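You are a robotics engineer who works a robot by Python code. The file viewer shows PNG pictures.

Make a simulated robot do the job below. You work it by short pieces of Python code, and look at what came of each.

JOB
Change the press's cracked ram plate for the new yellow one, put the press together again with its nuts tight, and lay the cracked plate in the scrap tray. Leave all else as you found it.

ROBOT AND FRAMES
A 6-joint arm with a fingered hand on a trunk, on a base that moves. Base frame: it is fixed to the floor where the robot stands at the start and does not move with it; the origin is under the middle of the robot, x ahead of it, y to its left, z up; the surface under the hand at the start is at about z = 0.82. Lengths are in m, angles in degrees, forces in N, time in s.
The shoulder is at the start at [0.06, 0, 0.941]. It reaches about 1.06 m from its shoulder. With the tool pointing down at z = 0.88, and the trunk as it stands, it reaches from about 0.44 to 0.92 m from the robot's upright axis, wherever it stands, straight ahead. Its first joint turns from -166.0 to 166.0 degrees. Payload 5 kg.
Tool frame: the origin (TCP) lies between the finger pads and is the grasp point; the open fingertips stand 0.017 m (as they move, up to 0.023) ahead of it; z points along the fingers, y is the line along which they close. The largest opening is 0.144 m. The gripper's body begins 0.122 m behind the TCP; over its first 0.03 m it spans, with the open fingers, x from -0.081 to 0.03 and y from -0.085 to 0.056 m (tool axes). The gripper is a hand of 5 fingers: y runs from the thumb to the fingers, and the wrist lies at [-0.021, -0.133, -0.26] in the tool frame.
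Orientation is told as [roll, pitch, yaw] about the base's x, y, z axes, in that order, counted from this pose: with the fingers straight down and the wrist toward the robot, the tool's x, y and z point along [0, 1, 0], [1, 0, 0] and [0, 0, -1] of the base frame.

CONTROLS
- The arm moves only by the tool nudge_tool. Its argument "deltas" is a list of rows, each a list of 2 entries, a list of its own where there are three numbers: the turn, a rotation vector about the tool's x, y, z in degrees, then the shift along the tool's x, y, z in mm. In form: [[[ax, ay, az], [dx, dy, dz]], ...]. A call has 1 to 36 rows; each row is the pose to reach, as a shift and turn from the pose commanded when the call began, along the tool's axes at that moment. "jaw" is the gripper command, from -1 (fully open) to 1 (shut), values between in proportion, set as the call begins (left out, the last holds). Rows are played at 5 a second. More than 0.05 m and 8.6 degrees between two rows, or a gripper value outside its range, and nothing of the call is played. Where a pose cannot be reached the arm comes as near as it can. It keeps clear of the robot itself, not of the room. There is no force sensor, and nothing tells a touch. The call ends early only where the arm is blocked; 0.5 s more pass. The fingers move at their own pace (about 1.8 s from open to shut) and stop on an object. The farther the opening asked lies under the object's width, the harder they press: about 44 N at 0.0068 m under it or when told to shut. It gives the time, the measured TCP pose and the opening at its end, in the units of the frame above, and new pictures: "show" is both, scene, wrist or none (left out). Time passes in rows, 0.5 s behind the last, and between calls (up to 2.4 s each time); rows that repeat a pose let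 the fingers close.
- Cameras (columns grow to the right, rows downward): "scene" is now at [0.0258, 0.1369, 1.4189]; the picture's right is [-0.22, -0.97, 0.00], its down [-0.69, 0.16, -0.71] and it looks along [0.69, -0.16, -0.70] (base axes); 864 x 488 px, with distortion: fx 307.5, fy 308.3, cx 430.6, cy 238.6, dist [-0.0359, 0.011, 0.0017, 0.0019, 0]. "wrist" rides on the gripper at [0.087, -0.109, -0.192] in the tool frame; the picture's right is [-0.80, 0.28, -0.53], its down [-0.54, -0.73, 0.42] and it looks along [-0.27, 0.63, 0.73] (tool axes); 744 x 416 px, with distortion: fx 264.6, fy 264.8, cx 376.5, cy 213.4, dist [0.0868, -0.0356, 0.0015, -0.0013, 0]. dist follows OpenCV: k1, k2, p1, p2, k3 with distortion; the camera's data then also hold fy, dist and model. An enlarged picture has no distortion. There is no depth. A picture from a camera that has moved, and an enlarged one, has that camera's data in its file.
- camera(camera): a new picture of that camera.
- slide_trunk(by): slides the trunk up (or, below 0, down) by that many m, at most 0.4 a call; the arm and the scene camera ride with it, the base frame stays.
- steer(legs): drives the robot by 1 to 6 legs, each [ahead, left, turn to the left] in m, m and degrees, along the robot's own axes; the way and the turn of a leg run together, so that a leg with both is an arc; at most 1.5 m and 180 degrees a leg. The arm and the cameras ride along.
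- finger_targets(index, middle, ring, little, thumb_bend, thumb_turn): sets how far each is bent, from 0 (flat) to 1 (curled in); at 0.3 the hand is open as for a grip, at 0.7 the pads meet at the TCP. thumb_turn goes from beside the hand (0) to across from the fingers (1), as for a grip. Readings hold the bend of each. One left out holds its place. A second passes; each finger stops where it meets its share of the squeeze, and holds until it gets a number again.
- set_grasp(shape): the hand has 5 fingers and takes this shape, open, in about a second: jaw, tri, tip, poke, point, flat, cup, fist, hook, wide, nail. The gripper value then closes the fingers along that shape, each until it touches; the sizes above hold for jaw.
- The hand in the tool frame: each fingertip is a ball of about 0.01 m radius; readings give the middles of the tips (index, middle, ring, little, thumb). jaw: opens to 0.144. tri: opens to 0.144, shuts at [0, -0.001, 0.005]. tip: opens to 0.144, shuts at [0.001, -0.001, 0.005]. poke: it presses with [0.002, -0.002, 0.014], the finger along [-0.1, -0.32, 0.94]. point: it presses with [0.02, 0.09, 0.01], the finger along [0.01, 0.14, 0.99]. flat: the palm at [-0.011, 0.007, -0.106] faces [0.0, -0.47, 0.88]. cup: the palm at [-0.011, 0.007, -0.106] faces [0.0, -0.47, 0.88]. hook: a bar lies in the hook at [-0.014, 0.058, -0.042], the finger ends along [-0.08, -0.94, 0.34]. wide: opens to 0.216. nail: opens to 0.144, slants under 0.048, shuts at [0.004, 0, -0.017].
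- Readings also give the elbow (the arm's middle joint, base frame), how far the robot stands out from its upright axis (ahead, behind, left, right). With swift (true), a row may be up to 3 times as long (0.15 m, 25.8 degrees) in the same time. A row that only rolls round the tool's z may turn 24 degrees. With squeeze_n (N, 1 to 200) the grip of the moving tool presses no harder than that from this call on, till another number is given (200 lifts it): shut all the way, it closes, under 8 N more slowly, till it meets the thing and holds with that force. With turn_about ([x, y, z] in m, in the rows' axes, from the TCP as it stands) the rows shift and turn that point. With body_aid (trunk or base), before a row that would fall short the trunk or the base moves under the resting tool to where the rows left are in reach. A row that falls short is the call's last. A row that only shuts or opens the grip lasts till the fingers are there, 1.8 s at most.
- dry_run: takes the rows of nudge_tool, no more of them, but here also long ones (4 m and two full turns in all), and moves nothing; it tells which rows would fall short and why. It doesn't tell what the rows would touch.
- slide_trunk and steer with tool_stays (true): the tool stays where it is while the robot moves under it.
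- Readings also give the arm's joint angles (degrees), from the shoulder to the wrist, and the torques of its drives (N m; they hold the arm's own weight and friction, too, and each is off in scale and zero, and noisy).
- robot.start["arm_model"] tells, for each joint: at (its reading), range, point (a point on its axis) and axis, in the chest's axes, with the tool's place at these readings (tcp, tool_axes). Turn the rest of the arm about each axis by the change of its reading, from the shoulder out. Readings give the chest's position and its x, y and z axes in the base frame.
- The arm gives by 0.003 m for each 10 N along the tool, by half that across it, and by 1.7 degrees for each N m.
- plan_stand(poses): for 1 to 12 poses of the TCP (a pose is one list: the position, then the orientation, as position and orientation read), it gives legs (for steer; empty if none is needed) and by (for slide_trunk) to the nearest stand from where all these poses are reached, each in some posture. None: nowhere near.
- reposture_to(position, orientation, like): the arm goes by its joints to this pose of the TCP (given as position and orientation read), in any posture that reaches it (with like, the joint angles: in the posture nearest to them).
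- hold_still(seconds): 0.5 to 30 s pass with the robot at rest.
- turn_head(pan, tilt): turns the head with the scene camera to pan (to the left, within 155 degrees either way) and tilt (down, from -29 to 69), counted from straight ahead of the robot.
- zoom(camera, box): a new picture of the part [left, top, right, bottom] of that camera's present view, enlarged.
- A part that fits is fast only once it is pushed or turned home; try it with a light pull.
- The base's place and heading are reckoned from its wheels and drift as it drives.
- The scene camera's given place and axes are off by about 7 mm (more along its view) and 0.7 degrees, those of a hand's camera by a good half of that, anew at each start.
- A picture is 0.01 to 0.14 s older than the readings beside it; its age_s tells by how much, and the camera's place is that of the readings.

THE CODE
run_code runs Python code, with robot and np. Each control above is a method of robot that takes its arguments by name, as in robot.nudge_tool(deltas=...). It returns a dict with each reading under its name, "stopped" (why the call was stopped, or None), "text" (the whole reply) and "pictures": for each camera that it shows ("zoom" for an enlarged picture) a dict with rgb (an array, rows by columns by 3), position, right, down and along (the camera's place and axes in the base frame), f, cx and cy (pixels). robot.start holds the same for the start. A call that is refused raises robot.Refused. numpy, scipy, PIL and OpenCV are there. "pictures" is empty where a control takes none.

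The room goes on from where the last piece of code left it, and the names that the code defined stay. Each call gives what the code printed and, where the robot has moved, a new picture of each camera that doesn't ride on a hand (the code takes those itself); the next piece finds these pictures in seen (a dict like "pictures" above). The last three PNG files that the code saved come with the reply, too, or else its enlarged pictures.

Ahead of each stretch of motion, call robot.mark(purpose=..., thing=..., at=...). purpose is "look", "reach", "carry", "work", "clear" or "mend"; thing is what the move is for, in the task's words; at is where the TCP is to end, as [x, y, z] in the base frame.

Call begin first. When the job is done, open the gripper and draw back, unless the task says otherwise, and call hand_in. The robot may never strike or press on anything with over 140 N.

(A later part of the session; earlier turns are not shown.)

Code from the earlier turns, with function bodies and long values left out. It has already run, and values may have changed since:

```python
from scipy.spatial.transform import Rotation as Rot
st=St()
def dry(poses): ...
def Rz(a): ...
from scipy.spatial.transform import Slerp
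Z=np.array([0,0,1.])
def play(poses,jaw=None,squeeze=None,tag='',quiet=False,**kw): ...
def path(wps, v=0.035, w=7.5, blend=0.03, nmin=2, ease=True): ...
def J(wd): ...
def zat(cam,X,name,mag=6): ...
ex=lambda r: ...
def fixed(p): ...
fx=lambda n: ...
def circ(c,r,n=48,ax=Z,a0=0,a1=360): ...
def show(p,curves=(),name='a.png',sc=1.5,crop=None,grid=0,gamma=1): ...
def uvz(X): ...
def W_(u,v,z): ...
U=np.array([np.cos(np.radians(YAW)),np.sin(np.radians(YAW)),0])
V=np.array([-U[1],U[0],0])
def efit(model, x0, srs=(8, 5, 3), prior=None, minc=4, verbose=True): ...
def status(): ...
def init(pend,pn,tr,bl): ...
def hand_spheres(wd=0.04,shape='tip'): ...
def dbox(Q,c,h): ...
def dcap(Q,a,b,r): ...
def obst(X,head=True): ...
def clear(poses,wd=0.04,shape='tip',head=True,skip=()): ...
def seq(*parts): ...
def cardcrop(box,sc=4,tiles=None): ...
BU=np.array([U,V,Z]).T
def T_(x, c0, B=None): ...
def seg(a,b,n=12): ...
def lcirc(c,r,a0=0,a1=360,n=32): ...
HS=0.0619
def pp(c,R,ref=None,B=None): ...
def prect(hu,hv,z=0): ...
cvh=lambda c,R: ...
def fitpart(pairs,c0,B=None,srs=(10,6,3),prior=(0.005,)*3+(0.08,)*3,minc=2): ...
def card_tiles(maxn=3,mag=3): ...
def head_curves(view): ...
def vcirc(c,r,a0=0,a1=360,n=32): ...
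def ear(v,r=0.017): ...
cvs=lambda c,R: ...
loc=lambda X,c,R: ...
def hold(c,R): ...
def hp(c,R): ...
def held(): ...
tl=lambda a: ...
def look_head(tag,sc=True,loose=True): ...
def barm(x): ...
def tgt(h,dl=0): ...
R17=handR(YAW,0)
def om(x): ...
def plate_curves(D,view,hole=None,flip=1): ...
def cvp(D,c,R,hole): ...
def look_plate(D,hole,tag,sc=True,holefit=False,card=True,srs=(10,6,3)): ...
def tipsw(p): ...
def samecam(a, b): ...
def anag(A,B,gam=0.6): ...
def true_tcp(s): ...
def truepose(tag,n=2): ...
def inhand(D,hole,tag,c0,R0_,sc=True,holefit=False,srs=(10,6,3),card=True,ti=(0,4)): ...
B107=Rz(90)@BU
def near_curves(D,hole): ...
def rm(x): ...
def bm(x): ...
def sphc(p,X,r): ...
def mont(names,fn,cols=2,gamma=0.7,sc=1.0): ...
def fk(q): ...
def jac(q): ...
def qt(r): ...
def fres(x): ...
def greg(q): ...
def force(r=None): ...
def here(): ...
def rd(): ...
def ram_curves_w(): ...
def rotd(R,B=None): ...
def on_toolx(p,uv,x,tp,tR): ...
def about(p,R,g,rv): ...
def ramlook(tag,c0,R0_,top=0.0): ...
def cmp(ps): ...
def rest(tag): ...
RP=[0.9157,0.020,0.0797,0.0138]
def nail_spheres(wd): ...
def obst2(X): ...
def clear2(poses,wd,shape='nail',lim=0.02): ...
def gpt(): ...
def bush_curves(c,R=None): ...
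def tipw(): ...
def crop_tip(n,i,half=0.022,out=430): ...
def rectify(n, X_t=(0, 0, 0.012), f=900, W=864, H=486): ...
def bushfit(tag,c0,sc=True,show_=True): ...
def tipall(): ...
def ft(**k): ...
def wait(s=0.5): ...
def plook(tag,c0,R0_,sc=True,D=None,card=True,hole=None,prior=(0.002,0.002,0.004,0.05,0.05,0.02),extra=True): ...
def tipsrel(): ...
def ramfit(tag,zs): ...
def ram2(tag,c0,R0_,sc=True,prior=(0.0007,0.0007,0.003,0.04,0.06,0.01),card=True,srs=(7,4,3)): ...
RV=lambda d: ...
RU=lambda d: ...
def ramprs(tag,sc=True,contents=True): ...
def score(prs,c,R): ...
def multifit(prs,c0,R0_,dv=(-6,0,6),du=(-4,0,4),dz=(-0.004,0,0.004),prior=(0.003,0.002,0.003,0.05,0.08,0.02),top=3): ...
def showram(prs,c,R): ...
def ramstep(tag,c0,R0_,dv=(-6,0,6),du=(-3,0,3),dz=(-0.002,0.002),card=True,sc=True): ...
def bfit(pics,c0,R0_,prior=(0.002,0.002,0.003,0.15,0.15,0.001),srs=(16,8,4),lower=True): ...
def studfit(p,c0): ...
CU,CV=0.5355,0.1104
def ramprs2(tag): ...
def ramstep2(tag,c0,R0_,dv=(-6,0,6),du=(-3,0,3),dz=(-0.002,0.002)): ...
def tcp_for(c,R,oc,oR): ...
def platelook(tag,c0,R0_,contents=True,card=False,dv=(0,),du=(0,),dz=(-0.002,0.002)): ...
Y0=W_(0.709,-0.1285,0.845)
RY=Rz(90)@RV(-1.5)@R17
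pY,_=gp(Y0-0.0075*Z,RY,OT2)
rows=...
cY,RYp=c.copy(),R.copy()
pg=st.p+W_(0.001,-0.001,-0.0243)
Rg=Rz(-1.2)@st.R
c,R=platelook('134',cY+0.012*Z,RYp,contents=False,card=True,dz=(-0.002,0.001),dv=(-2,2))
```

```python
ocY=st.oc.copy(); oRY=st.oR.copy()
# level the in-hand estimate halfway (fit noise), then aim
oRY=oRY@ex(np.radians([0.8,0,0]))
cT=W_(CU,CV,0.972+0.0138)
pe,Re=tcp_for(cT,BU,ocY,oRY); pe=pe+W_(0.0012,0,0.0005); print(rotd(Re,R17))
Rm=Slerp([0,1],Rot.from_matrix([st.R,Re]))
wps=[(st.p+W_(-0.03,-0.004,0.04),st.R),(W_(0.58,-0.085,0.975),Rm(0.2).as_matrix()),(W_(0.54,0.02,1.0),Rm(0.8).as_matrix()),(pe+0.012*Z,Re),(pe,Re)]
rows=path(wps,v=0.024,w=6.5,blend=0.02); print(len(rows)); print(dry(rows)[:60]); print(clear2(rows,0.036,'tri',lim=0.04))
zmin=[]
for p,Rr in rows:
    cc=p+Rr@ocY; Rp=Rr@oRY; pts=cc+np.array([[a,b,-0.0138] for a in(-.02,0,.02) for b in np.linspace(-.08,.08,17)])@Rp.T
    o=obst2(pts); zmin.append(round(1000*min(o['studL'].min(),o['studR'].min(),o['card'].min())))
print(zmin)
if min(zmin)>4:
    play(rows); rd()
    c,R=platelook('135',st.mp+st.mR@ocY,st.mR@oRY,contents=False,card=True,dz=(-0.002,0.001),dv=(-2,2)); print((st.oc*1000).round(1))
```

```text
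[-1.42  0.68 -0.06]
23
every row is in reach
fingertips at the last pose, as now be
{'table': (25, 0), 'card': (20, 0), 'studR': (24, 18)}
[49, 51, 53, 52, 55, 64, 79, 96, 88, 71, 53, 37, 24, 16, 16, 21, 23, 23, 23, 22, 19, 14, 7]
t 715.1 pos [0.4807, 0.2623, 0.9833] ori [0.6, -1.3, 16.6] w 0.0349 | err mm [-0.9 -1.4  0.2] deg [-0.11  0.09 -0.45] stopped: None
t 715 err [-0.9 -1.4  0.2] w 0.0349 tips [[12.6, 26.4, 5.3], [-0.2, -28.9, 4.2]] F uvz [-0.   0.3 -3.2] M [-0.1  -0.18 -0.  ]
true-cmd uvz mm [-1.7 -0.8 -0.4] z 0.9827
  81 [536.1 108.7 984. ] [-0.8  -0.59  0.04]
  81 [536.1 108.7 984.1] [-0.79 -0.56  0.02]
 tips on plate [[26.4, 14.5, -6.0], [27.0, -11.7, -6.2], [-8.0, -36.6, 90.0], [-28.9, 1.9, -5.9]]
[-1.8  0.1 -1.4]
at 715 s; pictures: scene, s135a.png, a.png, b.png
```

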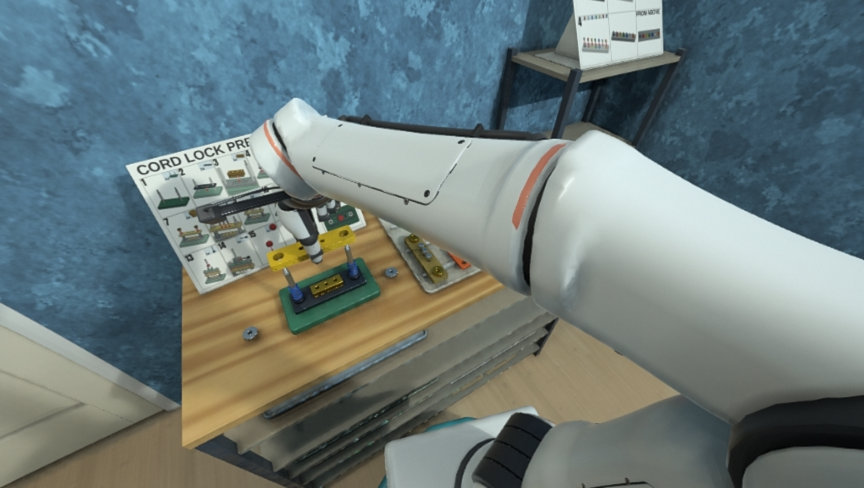

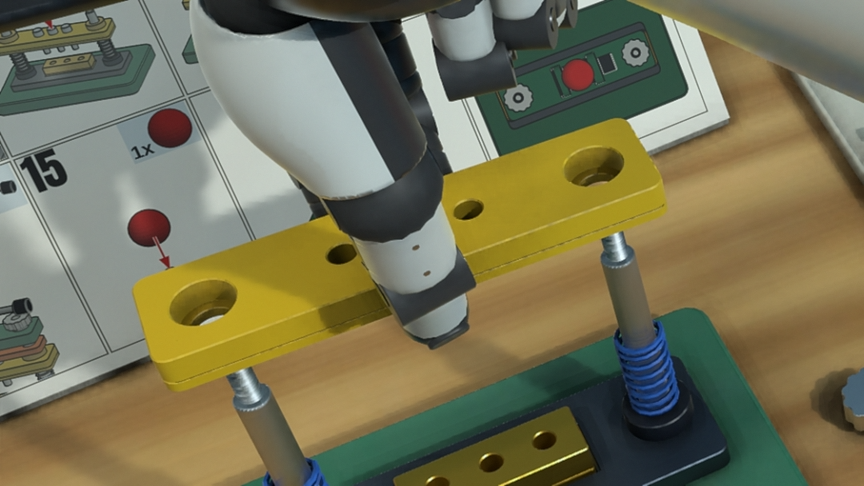

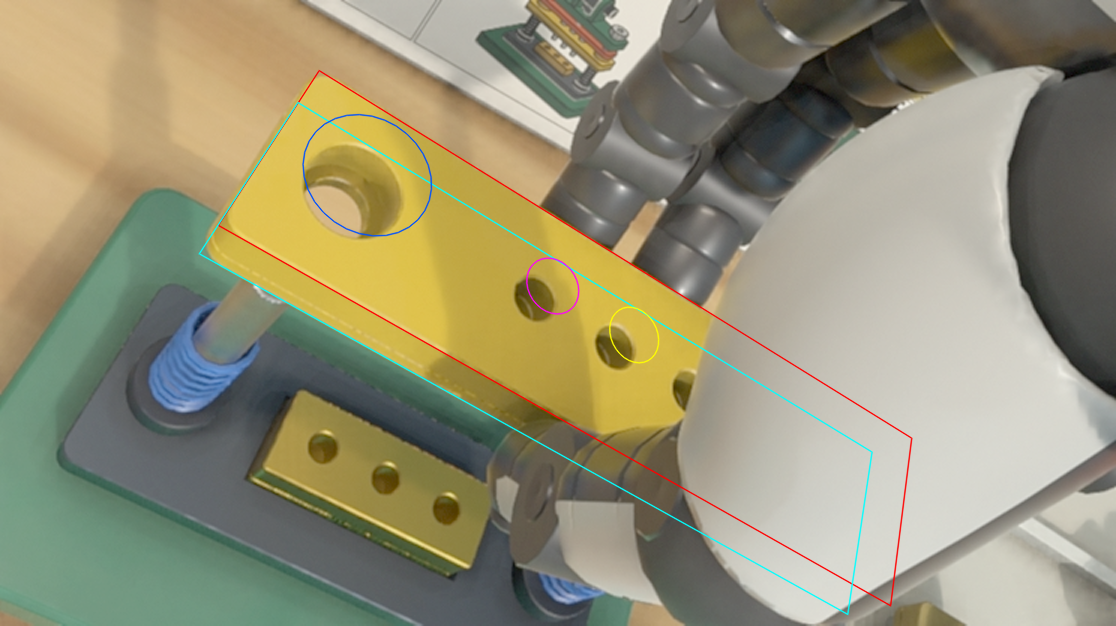

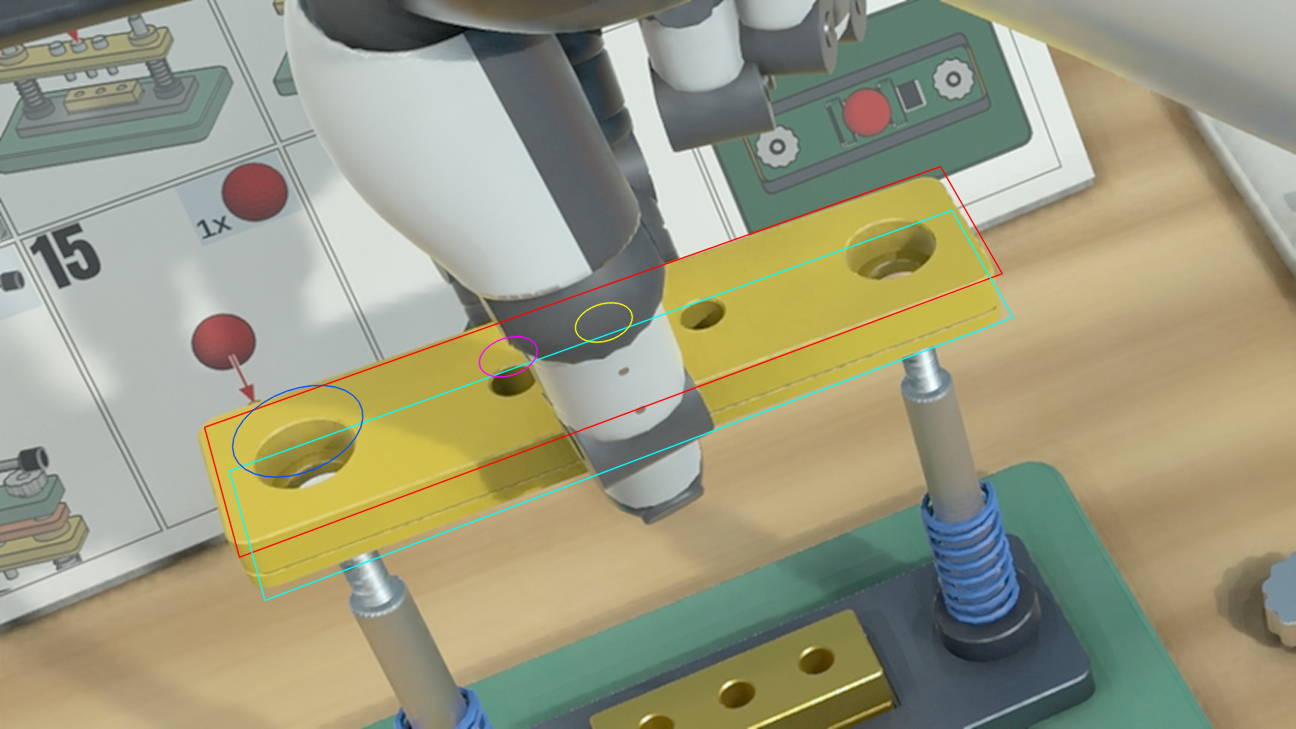

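```python
def cyl_edges(p,c,r,z0,z1,n=8):
    d=c-p['position']; d[2]=0; t=np.cross(d/np.linalg.norm(d),Z)
    return [np.array([[*(c+sg*r*t)[:2],z] for z in np.linspace(z0,z1,n)]) for sg in (1,-1)]
def postfit(w,s,zr=(0.912,0.938),zw=(0.905,0.93)):
    def posts(x): return [W_(CU+x[0]-sg*x[2],CV+x[1]+sg*HS,0) for sg in (1,-1)]
    def model(x):
        L,Rr=posts(x); o=[]
        if s is not None: o+=[(s,e) for c_ in (L,Rr) for e in cyl_edges(s,c_.copy(),0.006,*zr)]
        if w is not None: o+=[(w,e) for e in cyl_edges(w,L.copy(),0.006,*zw)]
        return o
    x=efit(model,np.zeros(3),srs=(8,4,3),prior=np.array([0.002,0.002,0.0005]),minc=2); print(' posts',(np.array([CU+x[0],CV+x[1],x[2]])*1000).round(1)); return posts(x),model(x)
def ypairs(tag):
    hu,hv,th=RP[1:4]; w=fx('w'+tag+'a'); s=fx('s'+tag+'a')
    return [(w,ram_curves_w()+[lcirc([0,HS,0],0.0088),lcirc([0,0.0199,0],0.0047),lcirc([0,0,0],0.0047)]),
            (s,[seg([-hu,sg*0.028,z],[-hu,sg*(hv-0.008),z]) for sg in(1,-1) for z in (0,-th)]+[seg([hu,0.032,0],[hu,0.07,0]),seg([hu,-0.03,0],[hu,-0.07,0]),seg([-0.014,hv,0],[0.014,hv,0]),seg([-0.014,-hv,0],[0.014,-hv,0]),lcirc([0,HS,0],0.0088),lcirc([0,-HS,0],0.0088),lcirc([0,-0.0199,0],0.0047)])]
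def yfit(tag,c0,R0_,**k):
    PR=ypairs(tag); c,R=multifit(PR,c0,R0_,dv=(0,),du=(-1,1),dz=(-0.001,0.001),prior=(0.002,0.002,0.002,0.03,0.03,0.02),top=2)
    (L,Rr),m=postfit(PR[0][0],PR[1][0],**k)
    for sg,P_ in ((1,L),(-1,Rr)): print('  hole-post',sg,(uvz(c+R@np.array([0,sg*HS,-0.0138])-P_)*1000).round(1))
    cv=cvp(RP,c,R,0.0088)
    for (p,_),n in zip(PR,('a.png','b.png')): show(p,cv+[e for q,e in m if q is p],n,sc=1.5,gamma=0.7)
    st.oc=st.tR.T@(c-st.tp); st.oR=st.tR.T@R
    return c,R,L,Rr
c,R,PL,PRt=yfit('135',c+0.001*Z,BU)
```

```text
185 [535.1 109.4 985.9] [1.25 0.85 1.33]
  185 [535.1 109.4 985.9] [1.25 0.84 1.31]
fit: n 51 med|res| 0.25
 posts [535.6 109.2   2.7]
  hole-post 1 [  0.5   0.5 973.4]
  hole-post -1 [ -2.1   0.5 970.7]
at 715 s; pictures: a.png, b.png
```

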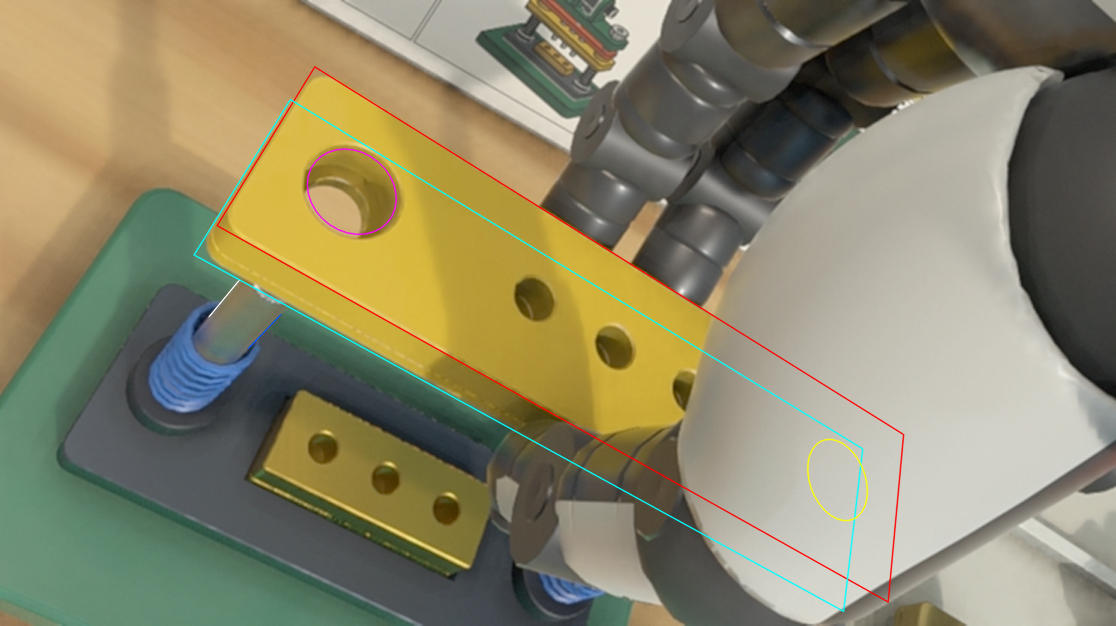

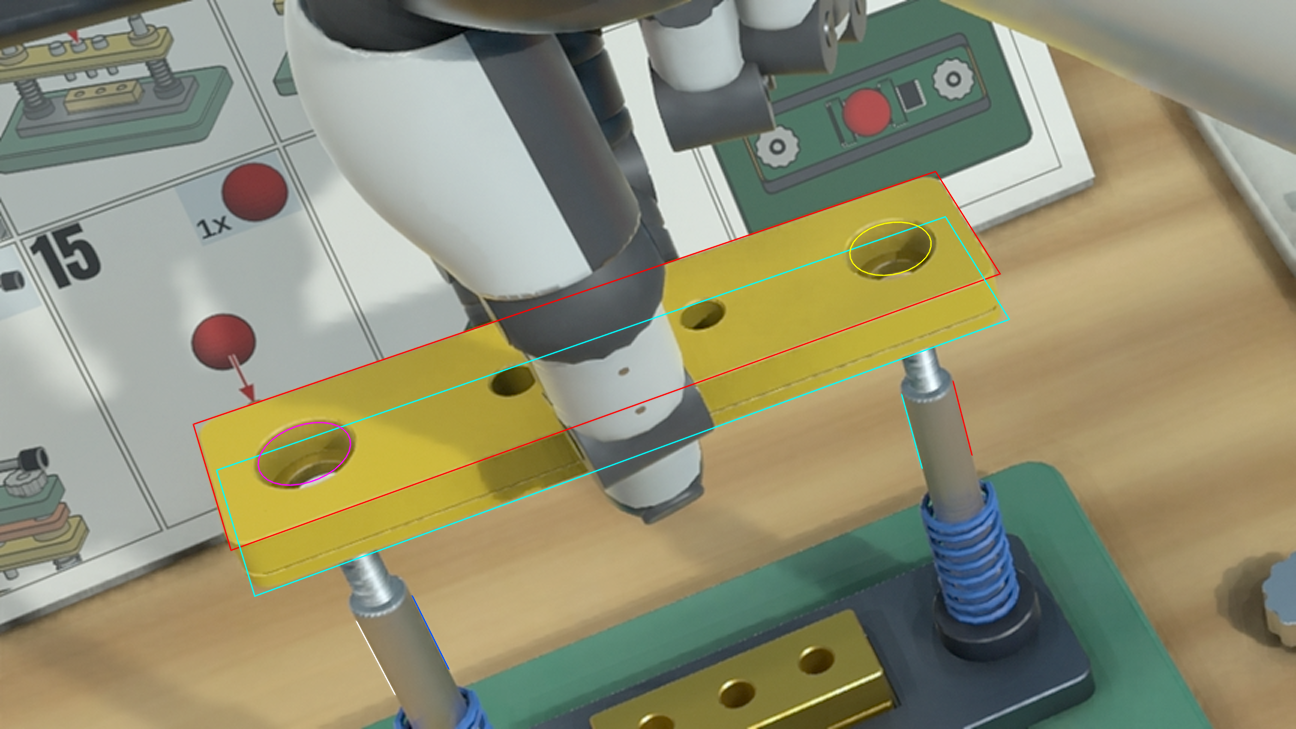

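```python
def postfit(w,s,zr=(0.912,0.938),zw=(0.905,0.93),sh=True,top=False):
    def posts(x): return [W_(CU+x[0]-sg*x[2],CV+x[1]+sg*HS,0) for sg in (1,-1)]
    def model(x):
        L,Rr=posts(x); o=[]
        if s is not None:
            if zr: o+=[(s,e) for c_ in (L,Rr) for e in cyl_edges(s,c_.copy(),0.006,*zr)]
            if sh: o+=[(s,c_+lcirc([0,0,0.9418],0.0058,120,250,14)@BU.T) for c_ in (L,Rr)]
            if top: o+=[(s,circ(c_+0.965*Z,0.0029)) for c_ in (L,Rr)]
        if w is not None:
            if zw: o+=[(w,e) for e in cyl_edges(w,L.copy(),0.006,*zw)]
            if top: o+=[(w,circ(L+0.965*Z,0.0029))]
        return o
    x=efit(model,np.zeros(3),srs=(8,4,3),prior=np.array([0.002,0.002,0.002]),minc=2); print(' posts',(np.array([CU+x[0],CV+x[1],x[2]])*1000).round(1)); return posts(x),model(x)
s=fixed(zat('scene',W_(CU,CV,0.945),'s135b',6))
(L,Rr),m=postfit(None,s); (L2,Rr2),m2=postfit(fx('w135a'),s)
show(s,[e for q,e in m2 if q is s],'a.png',sc=2,gamma=0.7)
for n in ('s110a','s129a','s128a','s120a'):
    try: print(n); postfit(None,fx(n),zr=(0.915,0.936))
    except Exception as e: print(e)
```

```text
fit: n 62 med|res| 0.31
 posts [536.  109.6  -0.2]
fit: n 78 med|res| 0.24
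 posts [535.7 109.2   2.7]
s110a
fit: n 52 med|res| 0.26
 posts [535.9 111.3  -5.4]
s129a
fit: n 62 med|res| 0.46
 posts [534.9 109.3   1.7]
s128a
fit: n 47 med|res| 0.42
 posts [534.4 109.6  -0. ]
s120a
fit: n 36 med|res| 0.53
 posts [535.2 110.    0.7]
at 715 s; pictures: s135b.png, a.png
```

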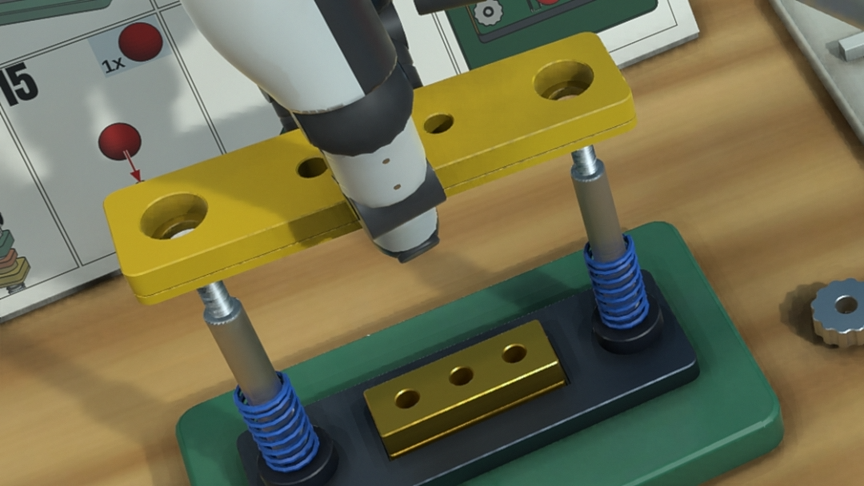

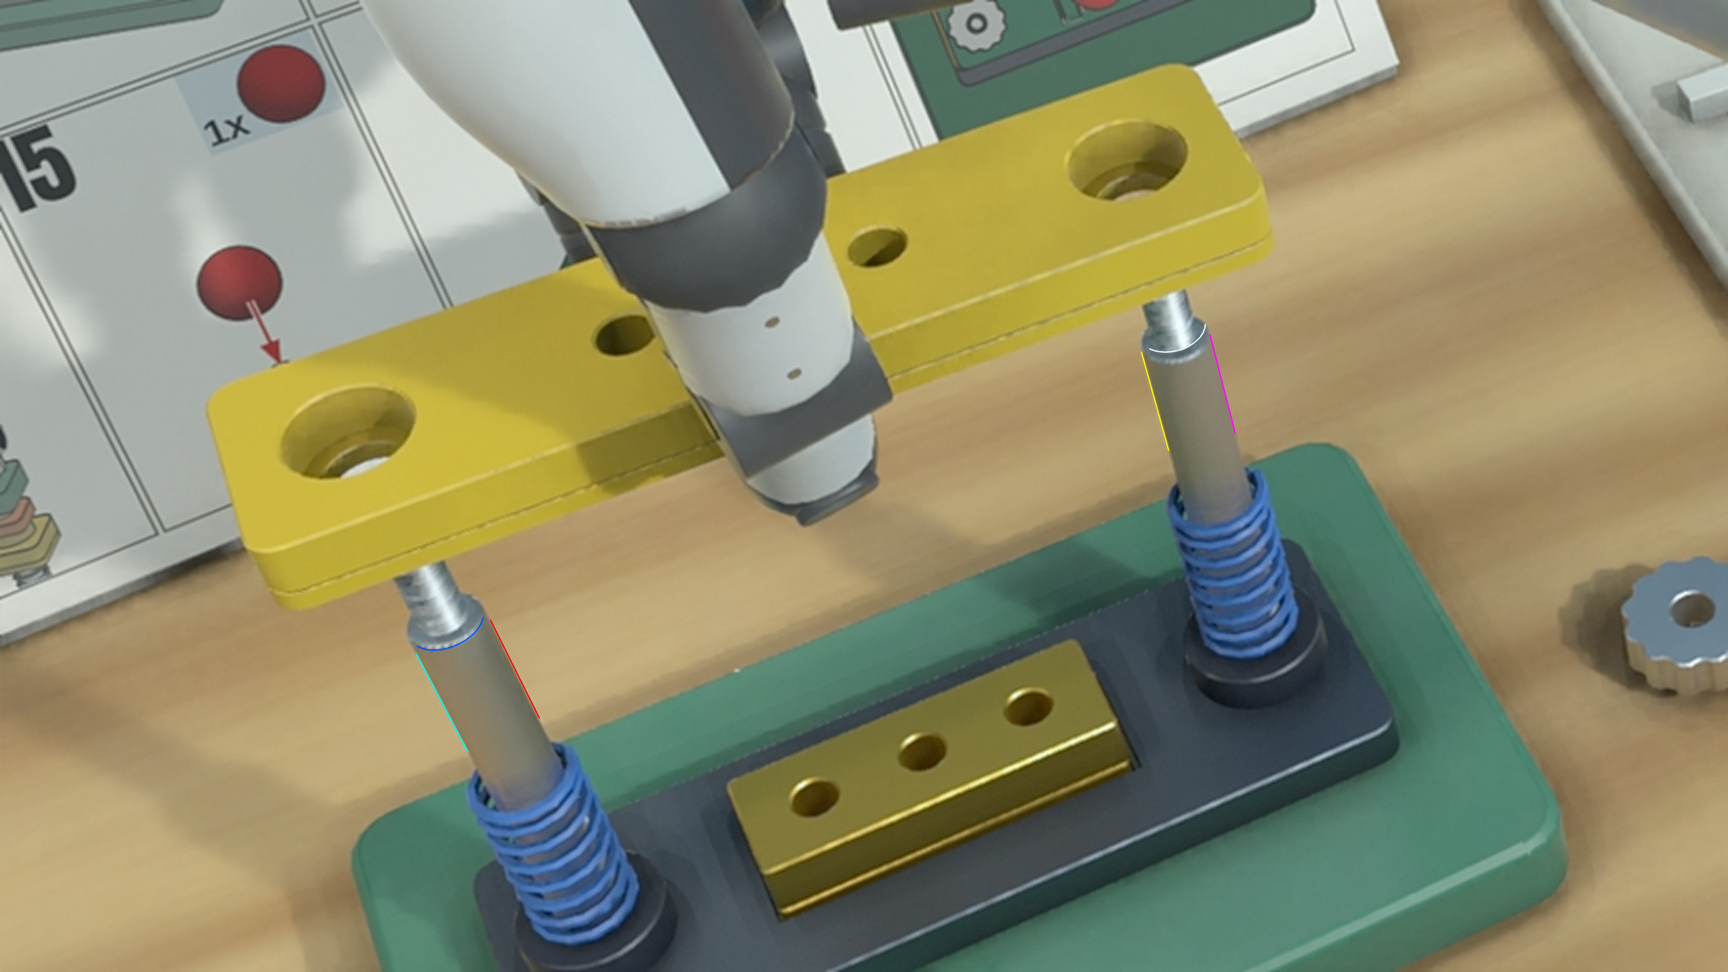

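```python
import inspect
status()
print(uvz(st.p), uvz(st.mp), uvz(c), rotd(R,BU))
```

```text
[0.5377 0.1114 0.9831] [0.5364 0.1103 0.9833] [0.5351 0.1094 0.9859] [1.25 0.85 1.33]
at 715 s; pictures: none, as the robot has not moved
```

```python
CU,CV=0.5352,0.1094
print(uvz(st.tp),uvz(st.mp),uvz(st.p), st.oc, rotd(st.tR@st.oR,BU))
print(force(), status())
```

```text
[0.536  0.1105 0.9827] [0.5364 0.1103 0.9833] [0.5377 0.1114 0.9831] [-0.0011 -0.0009 -0.0032] [1.25 0.85 1.33]
F uvz [-0.   0.3 -3.2] M [-0.1  -0.18 -0.  ] t 715 err [-0.9 -1.4  0.2] w 0.0349 tips [[12.6, 26.4, 5.3], [-0.2, -28.9, 4.2]]
at 715 s; pictures: none, as the robot has not moved
```

```python
def moved(c0,R0_,c1,R1,pose=None):
    p,Rt=pose or here(); Q=R1@R0_.T
    return (c1+Q@(p-c0),Q@Rt)
Rt_=Rz(0.6)@BU
a=moved(c,R,W_(CU,CV,0.981),Rt_); b=moved(c,R,W_(CU,CV,0.9595),Rt_)
robot.mark(purpose='carry',thing='new yellow ram plate',at=list(map(float,b[0]-0.044*Z)))
poses=path([a,b],v=0.005,w=1.0,blend=0.002)
print(len(poses))
play(poses,quiet=True); print(status(),force())
st.tp,st.tR=st.mp.copy(),st.mR.copy()
c0=W_(CU,CV,0.9595)
zat('wrist',c0+0.02*V,'w136a',2.8); zat('scene',c0,'s136a',6)
c,R,L,Rr=yfit('136',c0,Rt_,zr=(0.912,0.936),zw=(0.905,0.925),sh=False)
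```

```text
8
t 717 err [-0.9  0.9 -0.6] w 0.0349 tips [[12.6, 26.4, 5.3], [-0.2, -28.9, 4.2]] F uvz [-0.1 -0.3 -2.9] M [0.03 0.2  0.07]
  188 [535.3 110.5 958.6] [-0.47 -0.61  0.42]
  187 [535.3 110.5 958.7] [-0.68 -0.55  0.31]
fit: n 31 med|res| 0.28
 posts [535.5 109.4   1.3]
  hole-post 1 [  0.8   1.  944.3]
  hole-post -1 [ -0.9   1.  945.3]
at 717 s; pictures: scene, s136a.png, a.png, b.png
```

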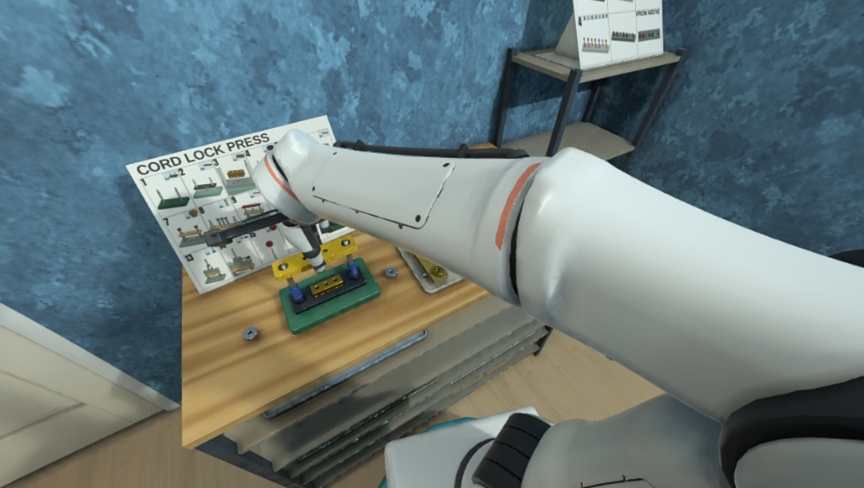

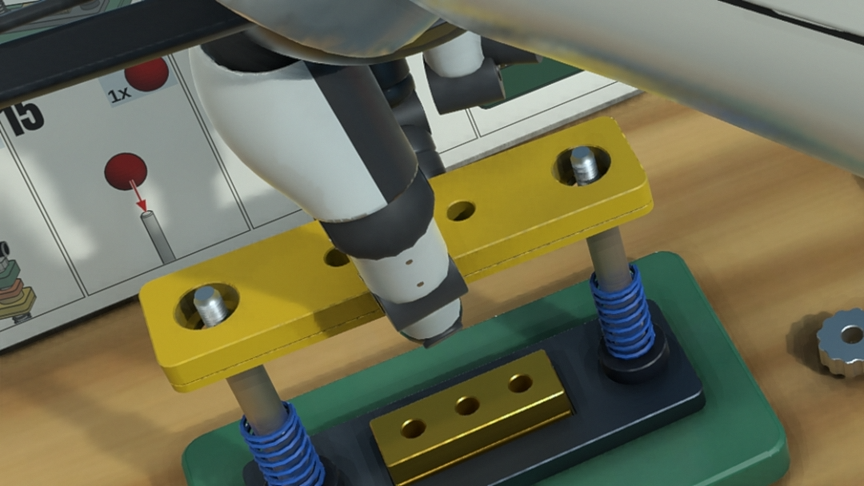

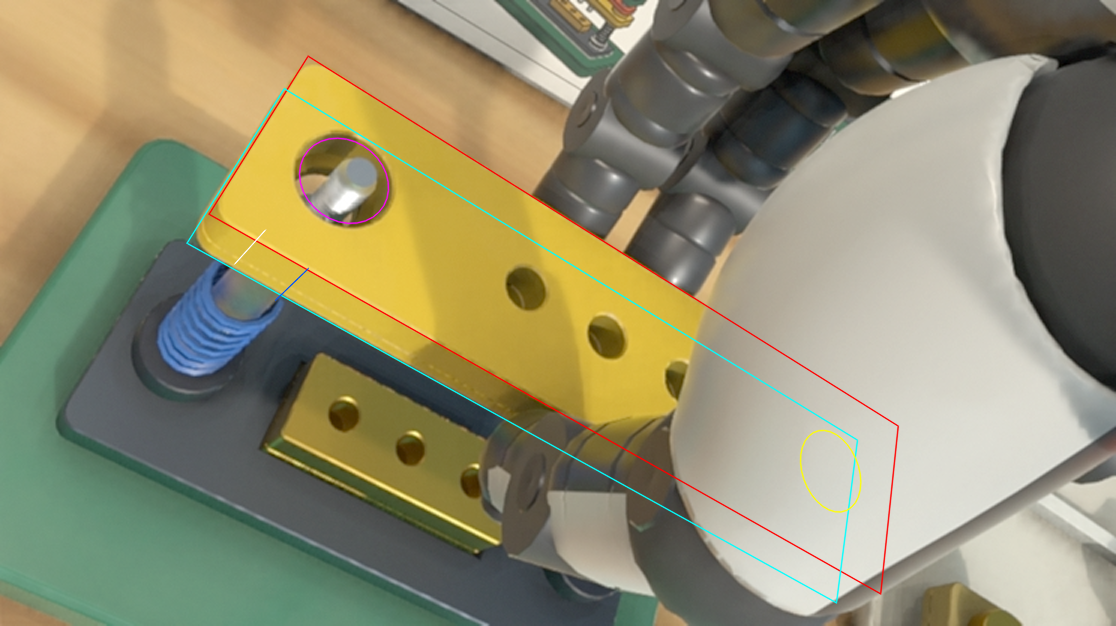

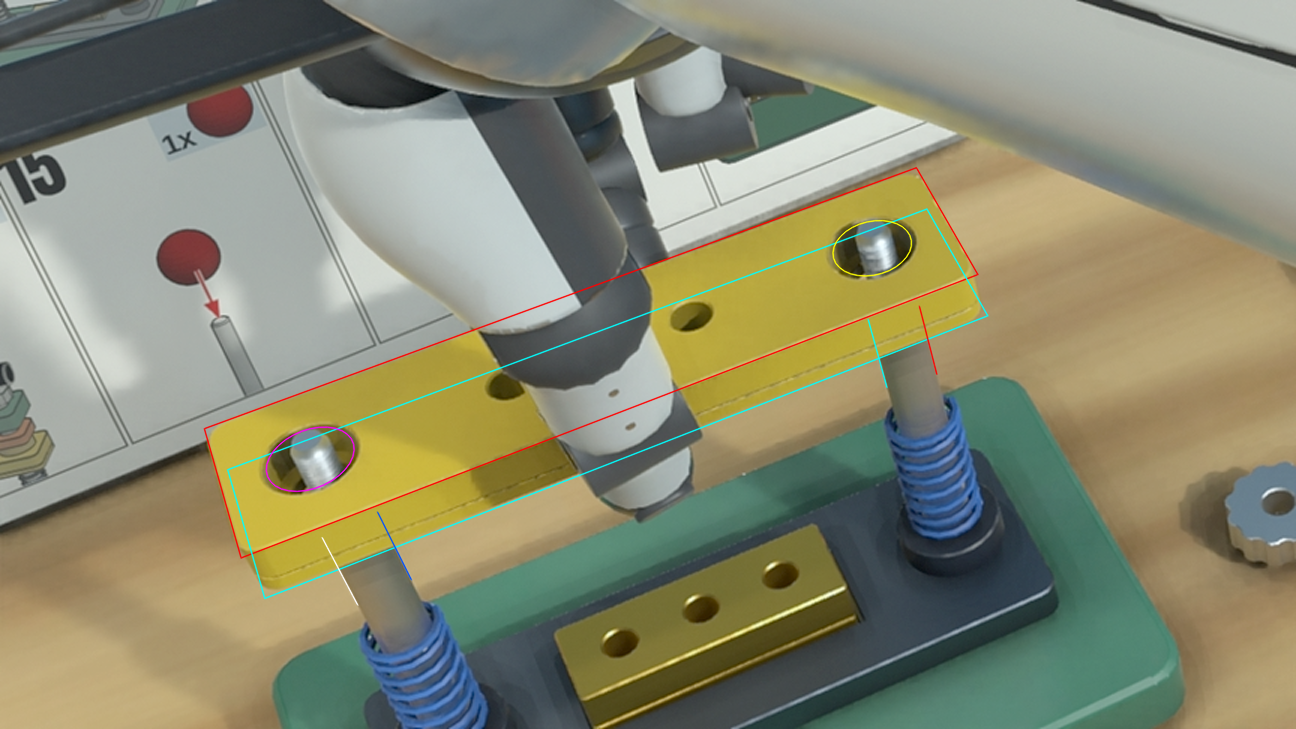

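```python
hl=c+R@np.array([0,HS,0]); hr=c+R@np.array([0,-HS,0])
w=fixed(zat('wrist',hl,'w136b',6))
s=fx('s136a')
def ell(X,r): return circ(X,r)
cvs=[circ(hl,0.0093),circ(hl-0.0095*Z,0.0093),circ(hl-0.0095*Z,0.0069),circ(hl-0.0138*Z,0.0069),circ(L+0.965*Z,0.0029),circ(L+0.942*Z,0.006)]
show(w,cvs,'a.png',sc=1.5,gamma=0.7)
show(w,[],'b.png',sc=1.5,gamma=0.7)
```

```text
at 717 s; pictures: w136b.png, a.png, b.png
```

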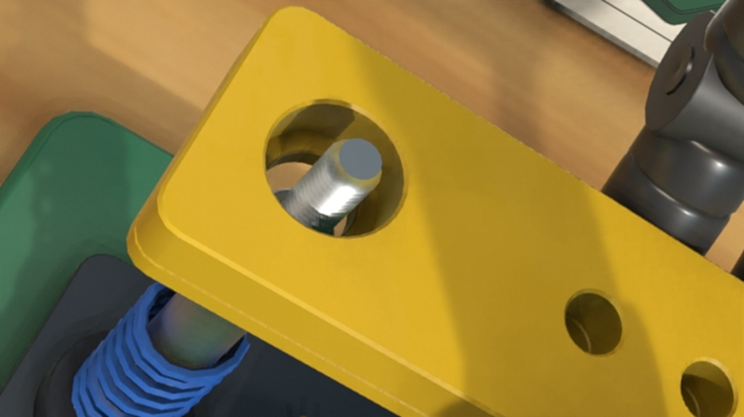

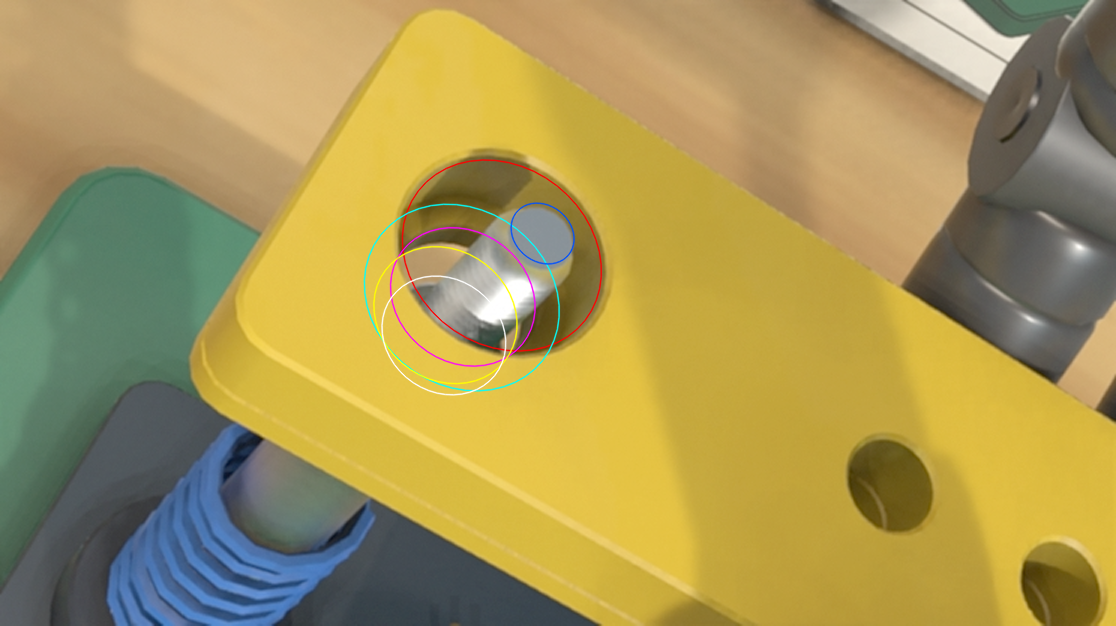

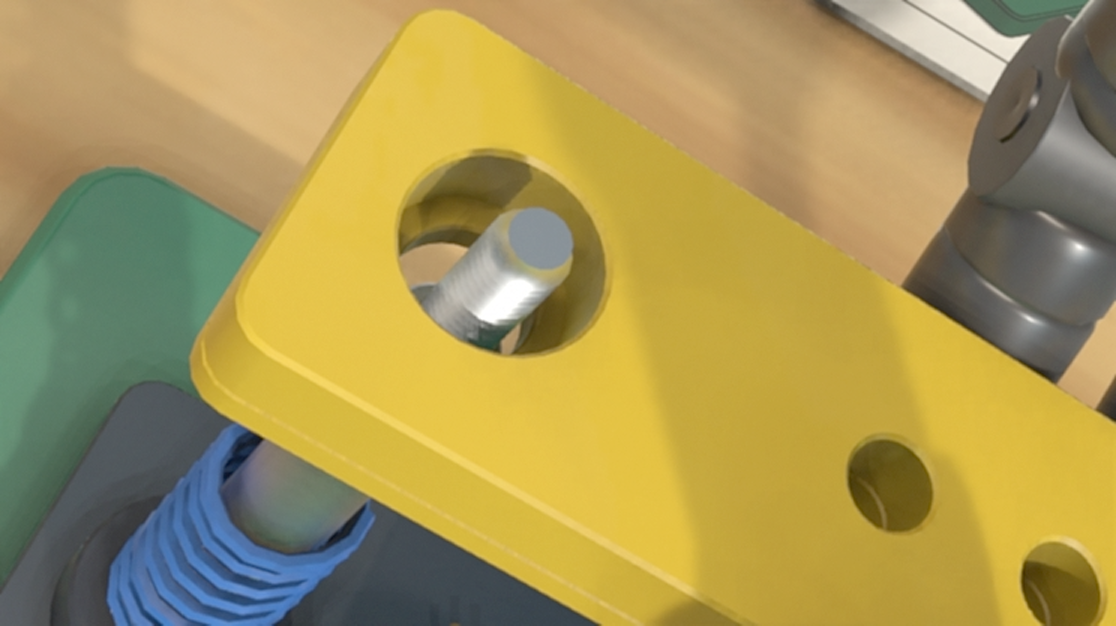

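```python
Rt_=Rz(1.25)@BU
cz=c[2]
a=moved(c,R,W_(0.5352,0.1095,cz-0.0008),Rt_); b=moved(c,R,W_(0.5352,0.1095,cz-0.0085),Rt_)
poses=[a]+[(a[0]+(b[0]-a[0])*t,b[1]) for t in (0.15,0.35,0.6,0.8,1.0)]
play(poses,quiet=True); print(status(),force())
st.tp,st.tR=st.mp.copy(),st.mR.copy()
c0=W_(0.5352,0.1095,cz-0.0085)
zat('wrist',c0+0.02*V,'w137a',2.8); zat('scene',c0,'s137a',6)
c,R,L,Rr=yfit('137',c0,Rt_,zr=(0.912,0.928),zw=None,sh=False,top=True)
```

```text
t 718 err [-1.3 -0.1 -1.2] w 0.0350 tips [[12.6, 26.4, 5.3], [-0.2, -28.9, 4.2]] F uvz [-0.2 -0.4 -2.9] M [0.04 0.2  0.05]
  178 [533.2 108.9 951.9] [0.34 1.33 1.35]
  178 [533.2 108.9 951.9] [0.32 1.33 1.33]
fit: n 143 med|res| 0.44
 posts [534.5 109.5   1.2]
  hole-post 1 [ -1.8  -0.5 938.5]
  hole-post -1 [ -1.3  -0.4 937.8]
at 719 s; pictures: scene, s137a.png, a.png, b.png
```

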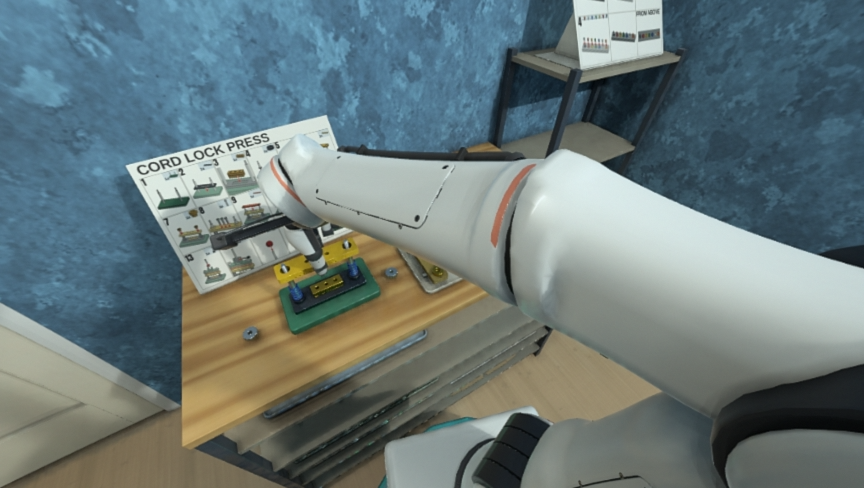

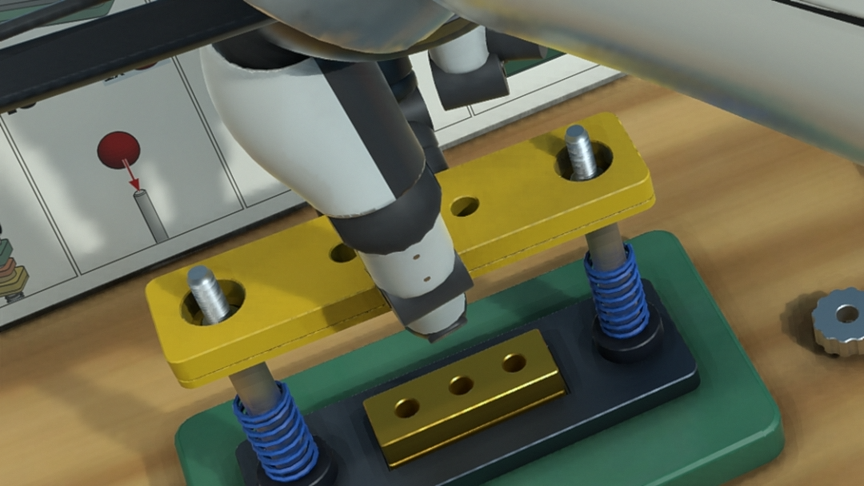

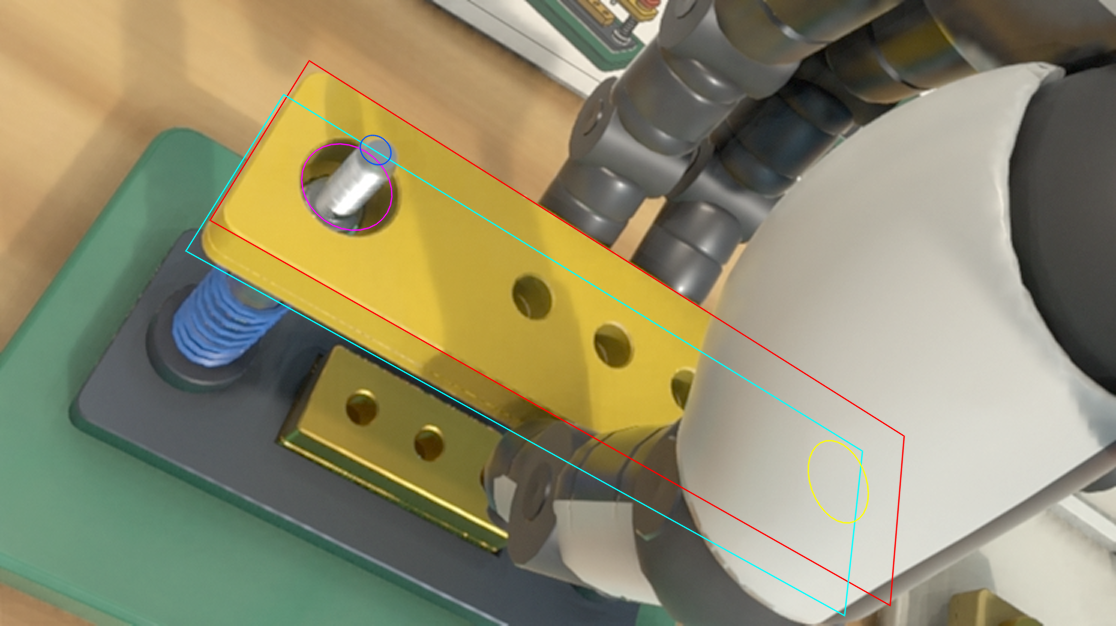

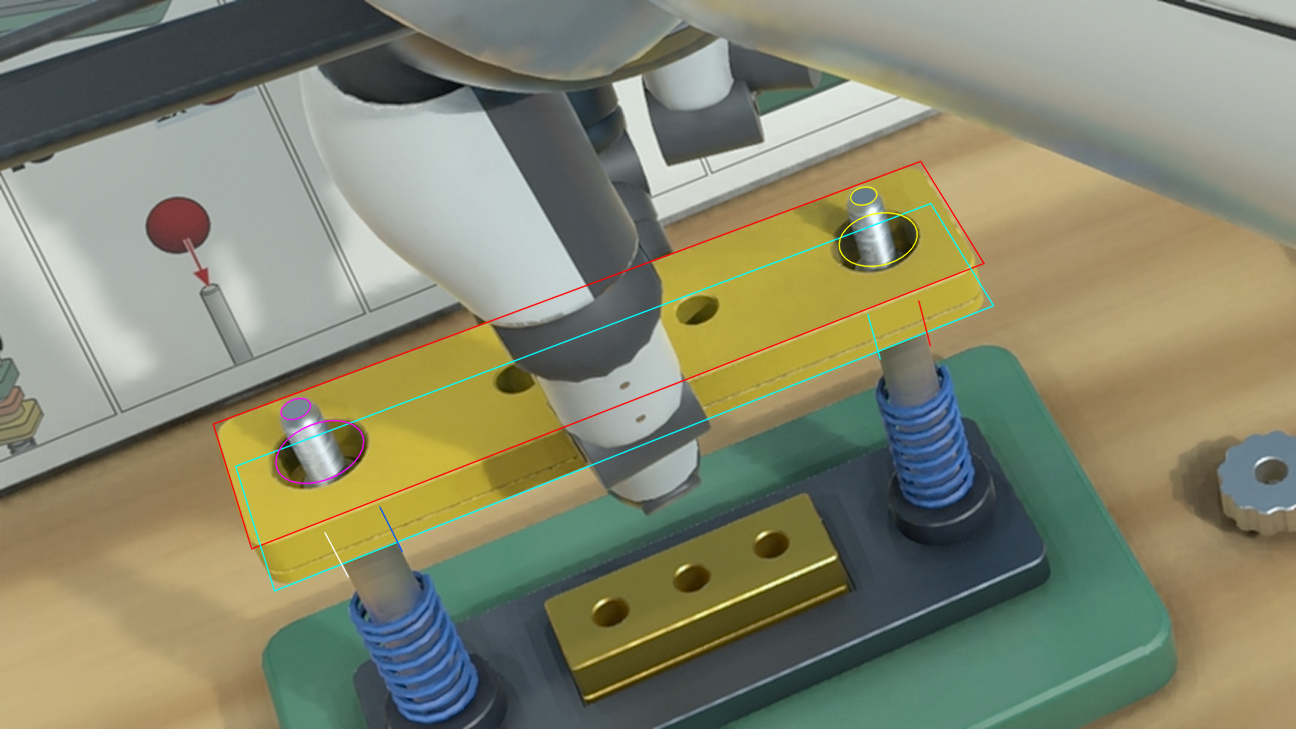

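```python
s=fx('s137a')
p0,R0_=here()
tgt=p0+0.0005*U-0.0325*Z
poses=path([(tgt,R0_)],v=0.006,w=1.0)
print(len(poses))
play(poses,quiet=True); print(status(),force())
st.tp,st.tR=st.mp.copy(),st.mR.copy()
c0=W_(0.5348,0.1095,0.918)
zat('wrist',c0+0.02*V,'w138a',2.8); zat('scene',c0,'s138a',6)
c,R,L,Rr=yfit('138',c0,Rt_,zr=(0.925,0.938),zw=(0.922,0.938),sh=True,top=True)
```

```text
8
t 720 err [-2.2 -0.1 -0.6] w 0.0352 tips [[11.5, 26.1, 5.8], [-0.7, -29.5, 4.5]] F uvz [-1.   0.9 -2.8] M [-0.11  0.2  -0.03]
  158 [533.9 109.3 918.9] [-2.16  2.03 -0.16]
  158 [533.8 109.4 918.9] [-2.22  2.01 -0.19]
fit: n 202 med|res| 0.65
 posts [534.6 109.4   2. ]
  hole-post 1 [  0.9  -0.7 902.8]
  hole-post -1 [ -3.4  -0.6 907.5]
at 720 s; pictures: scene, s138a.png, a.png, b.png
```

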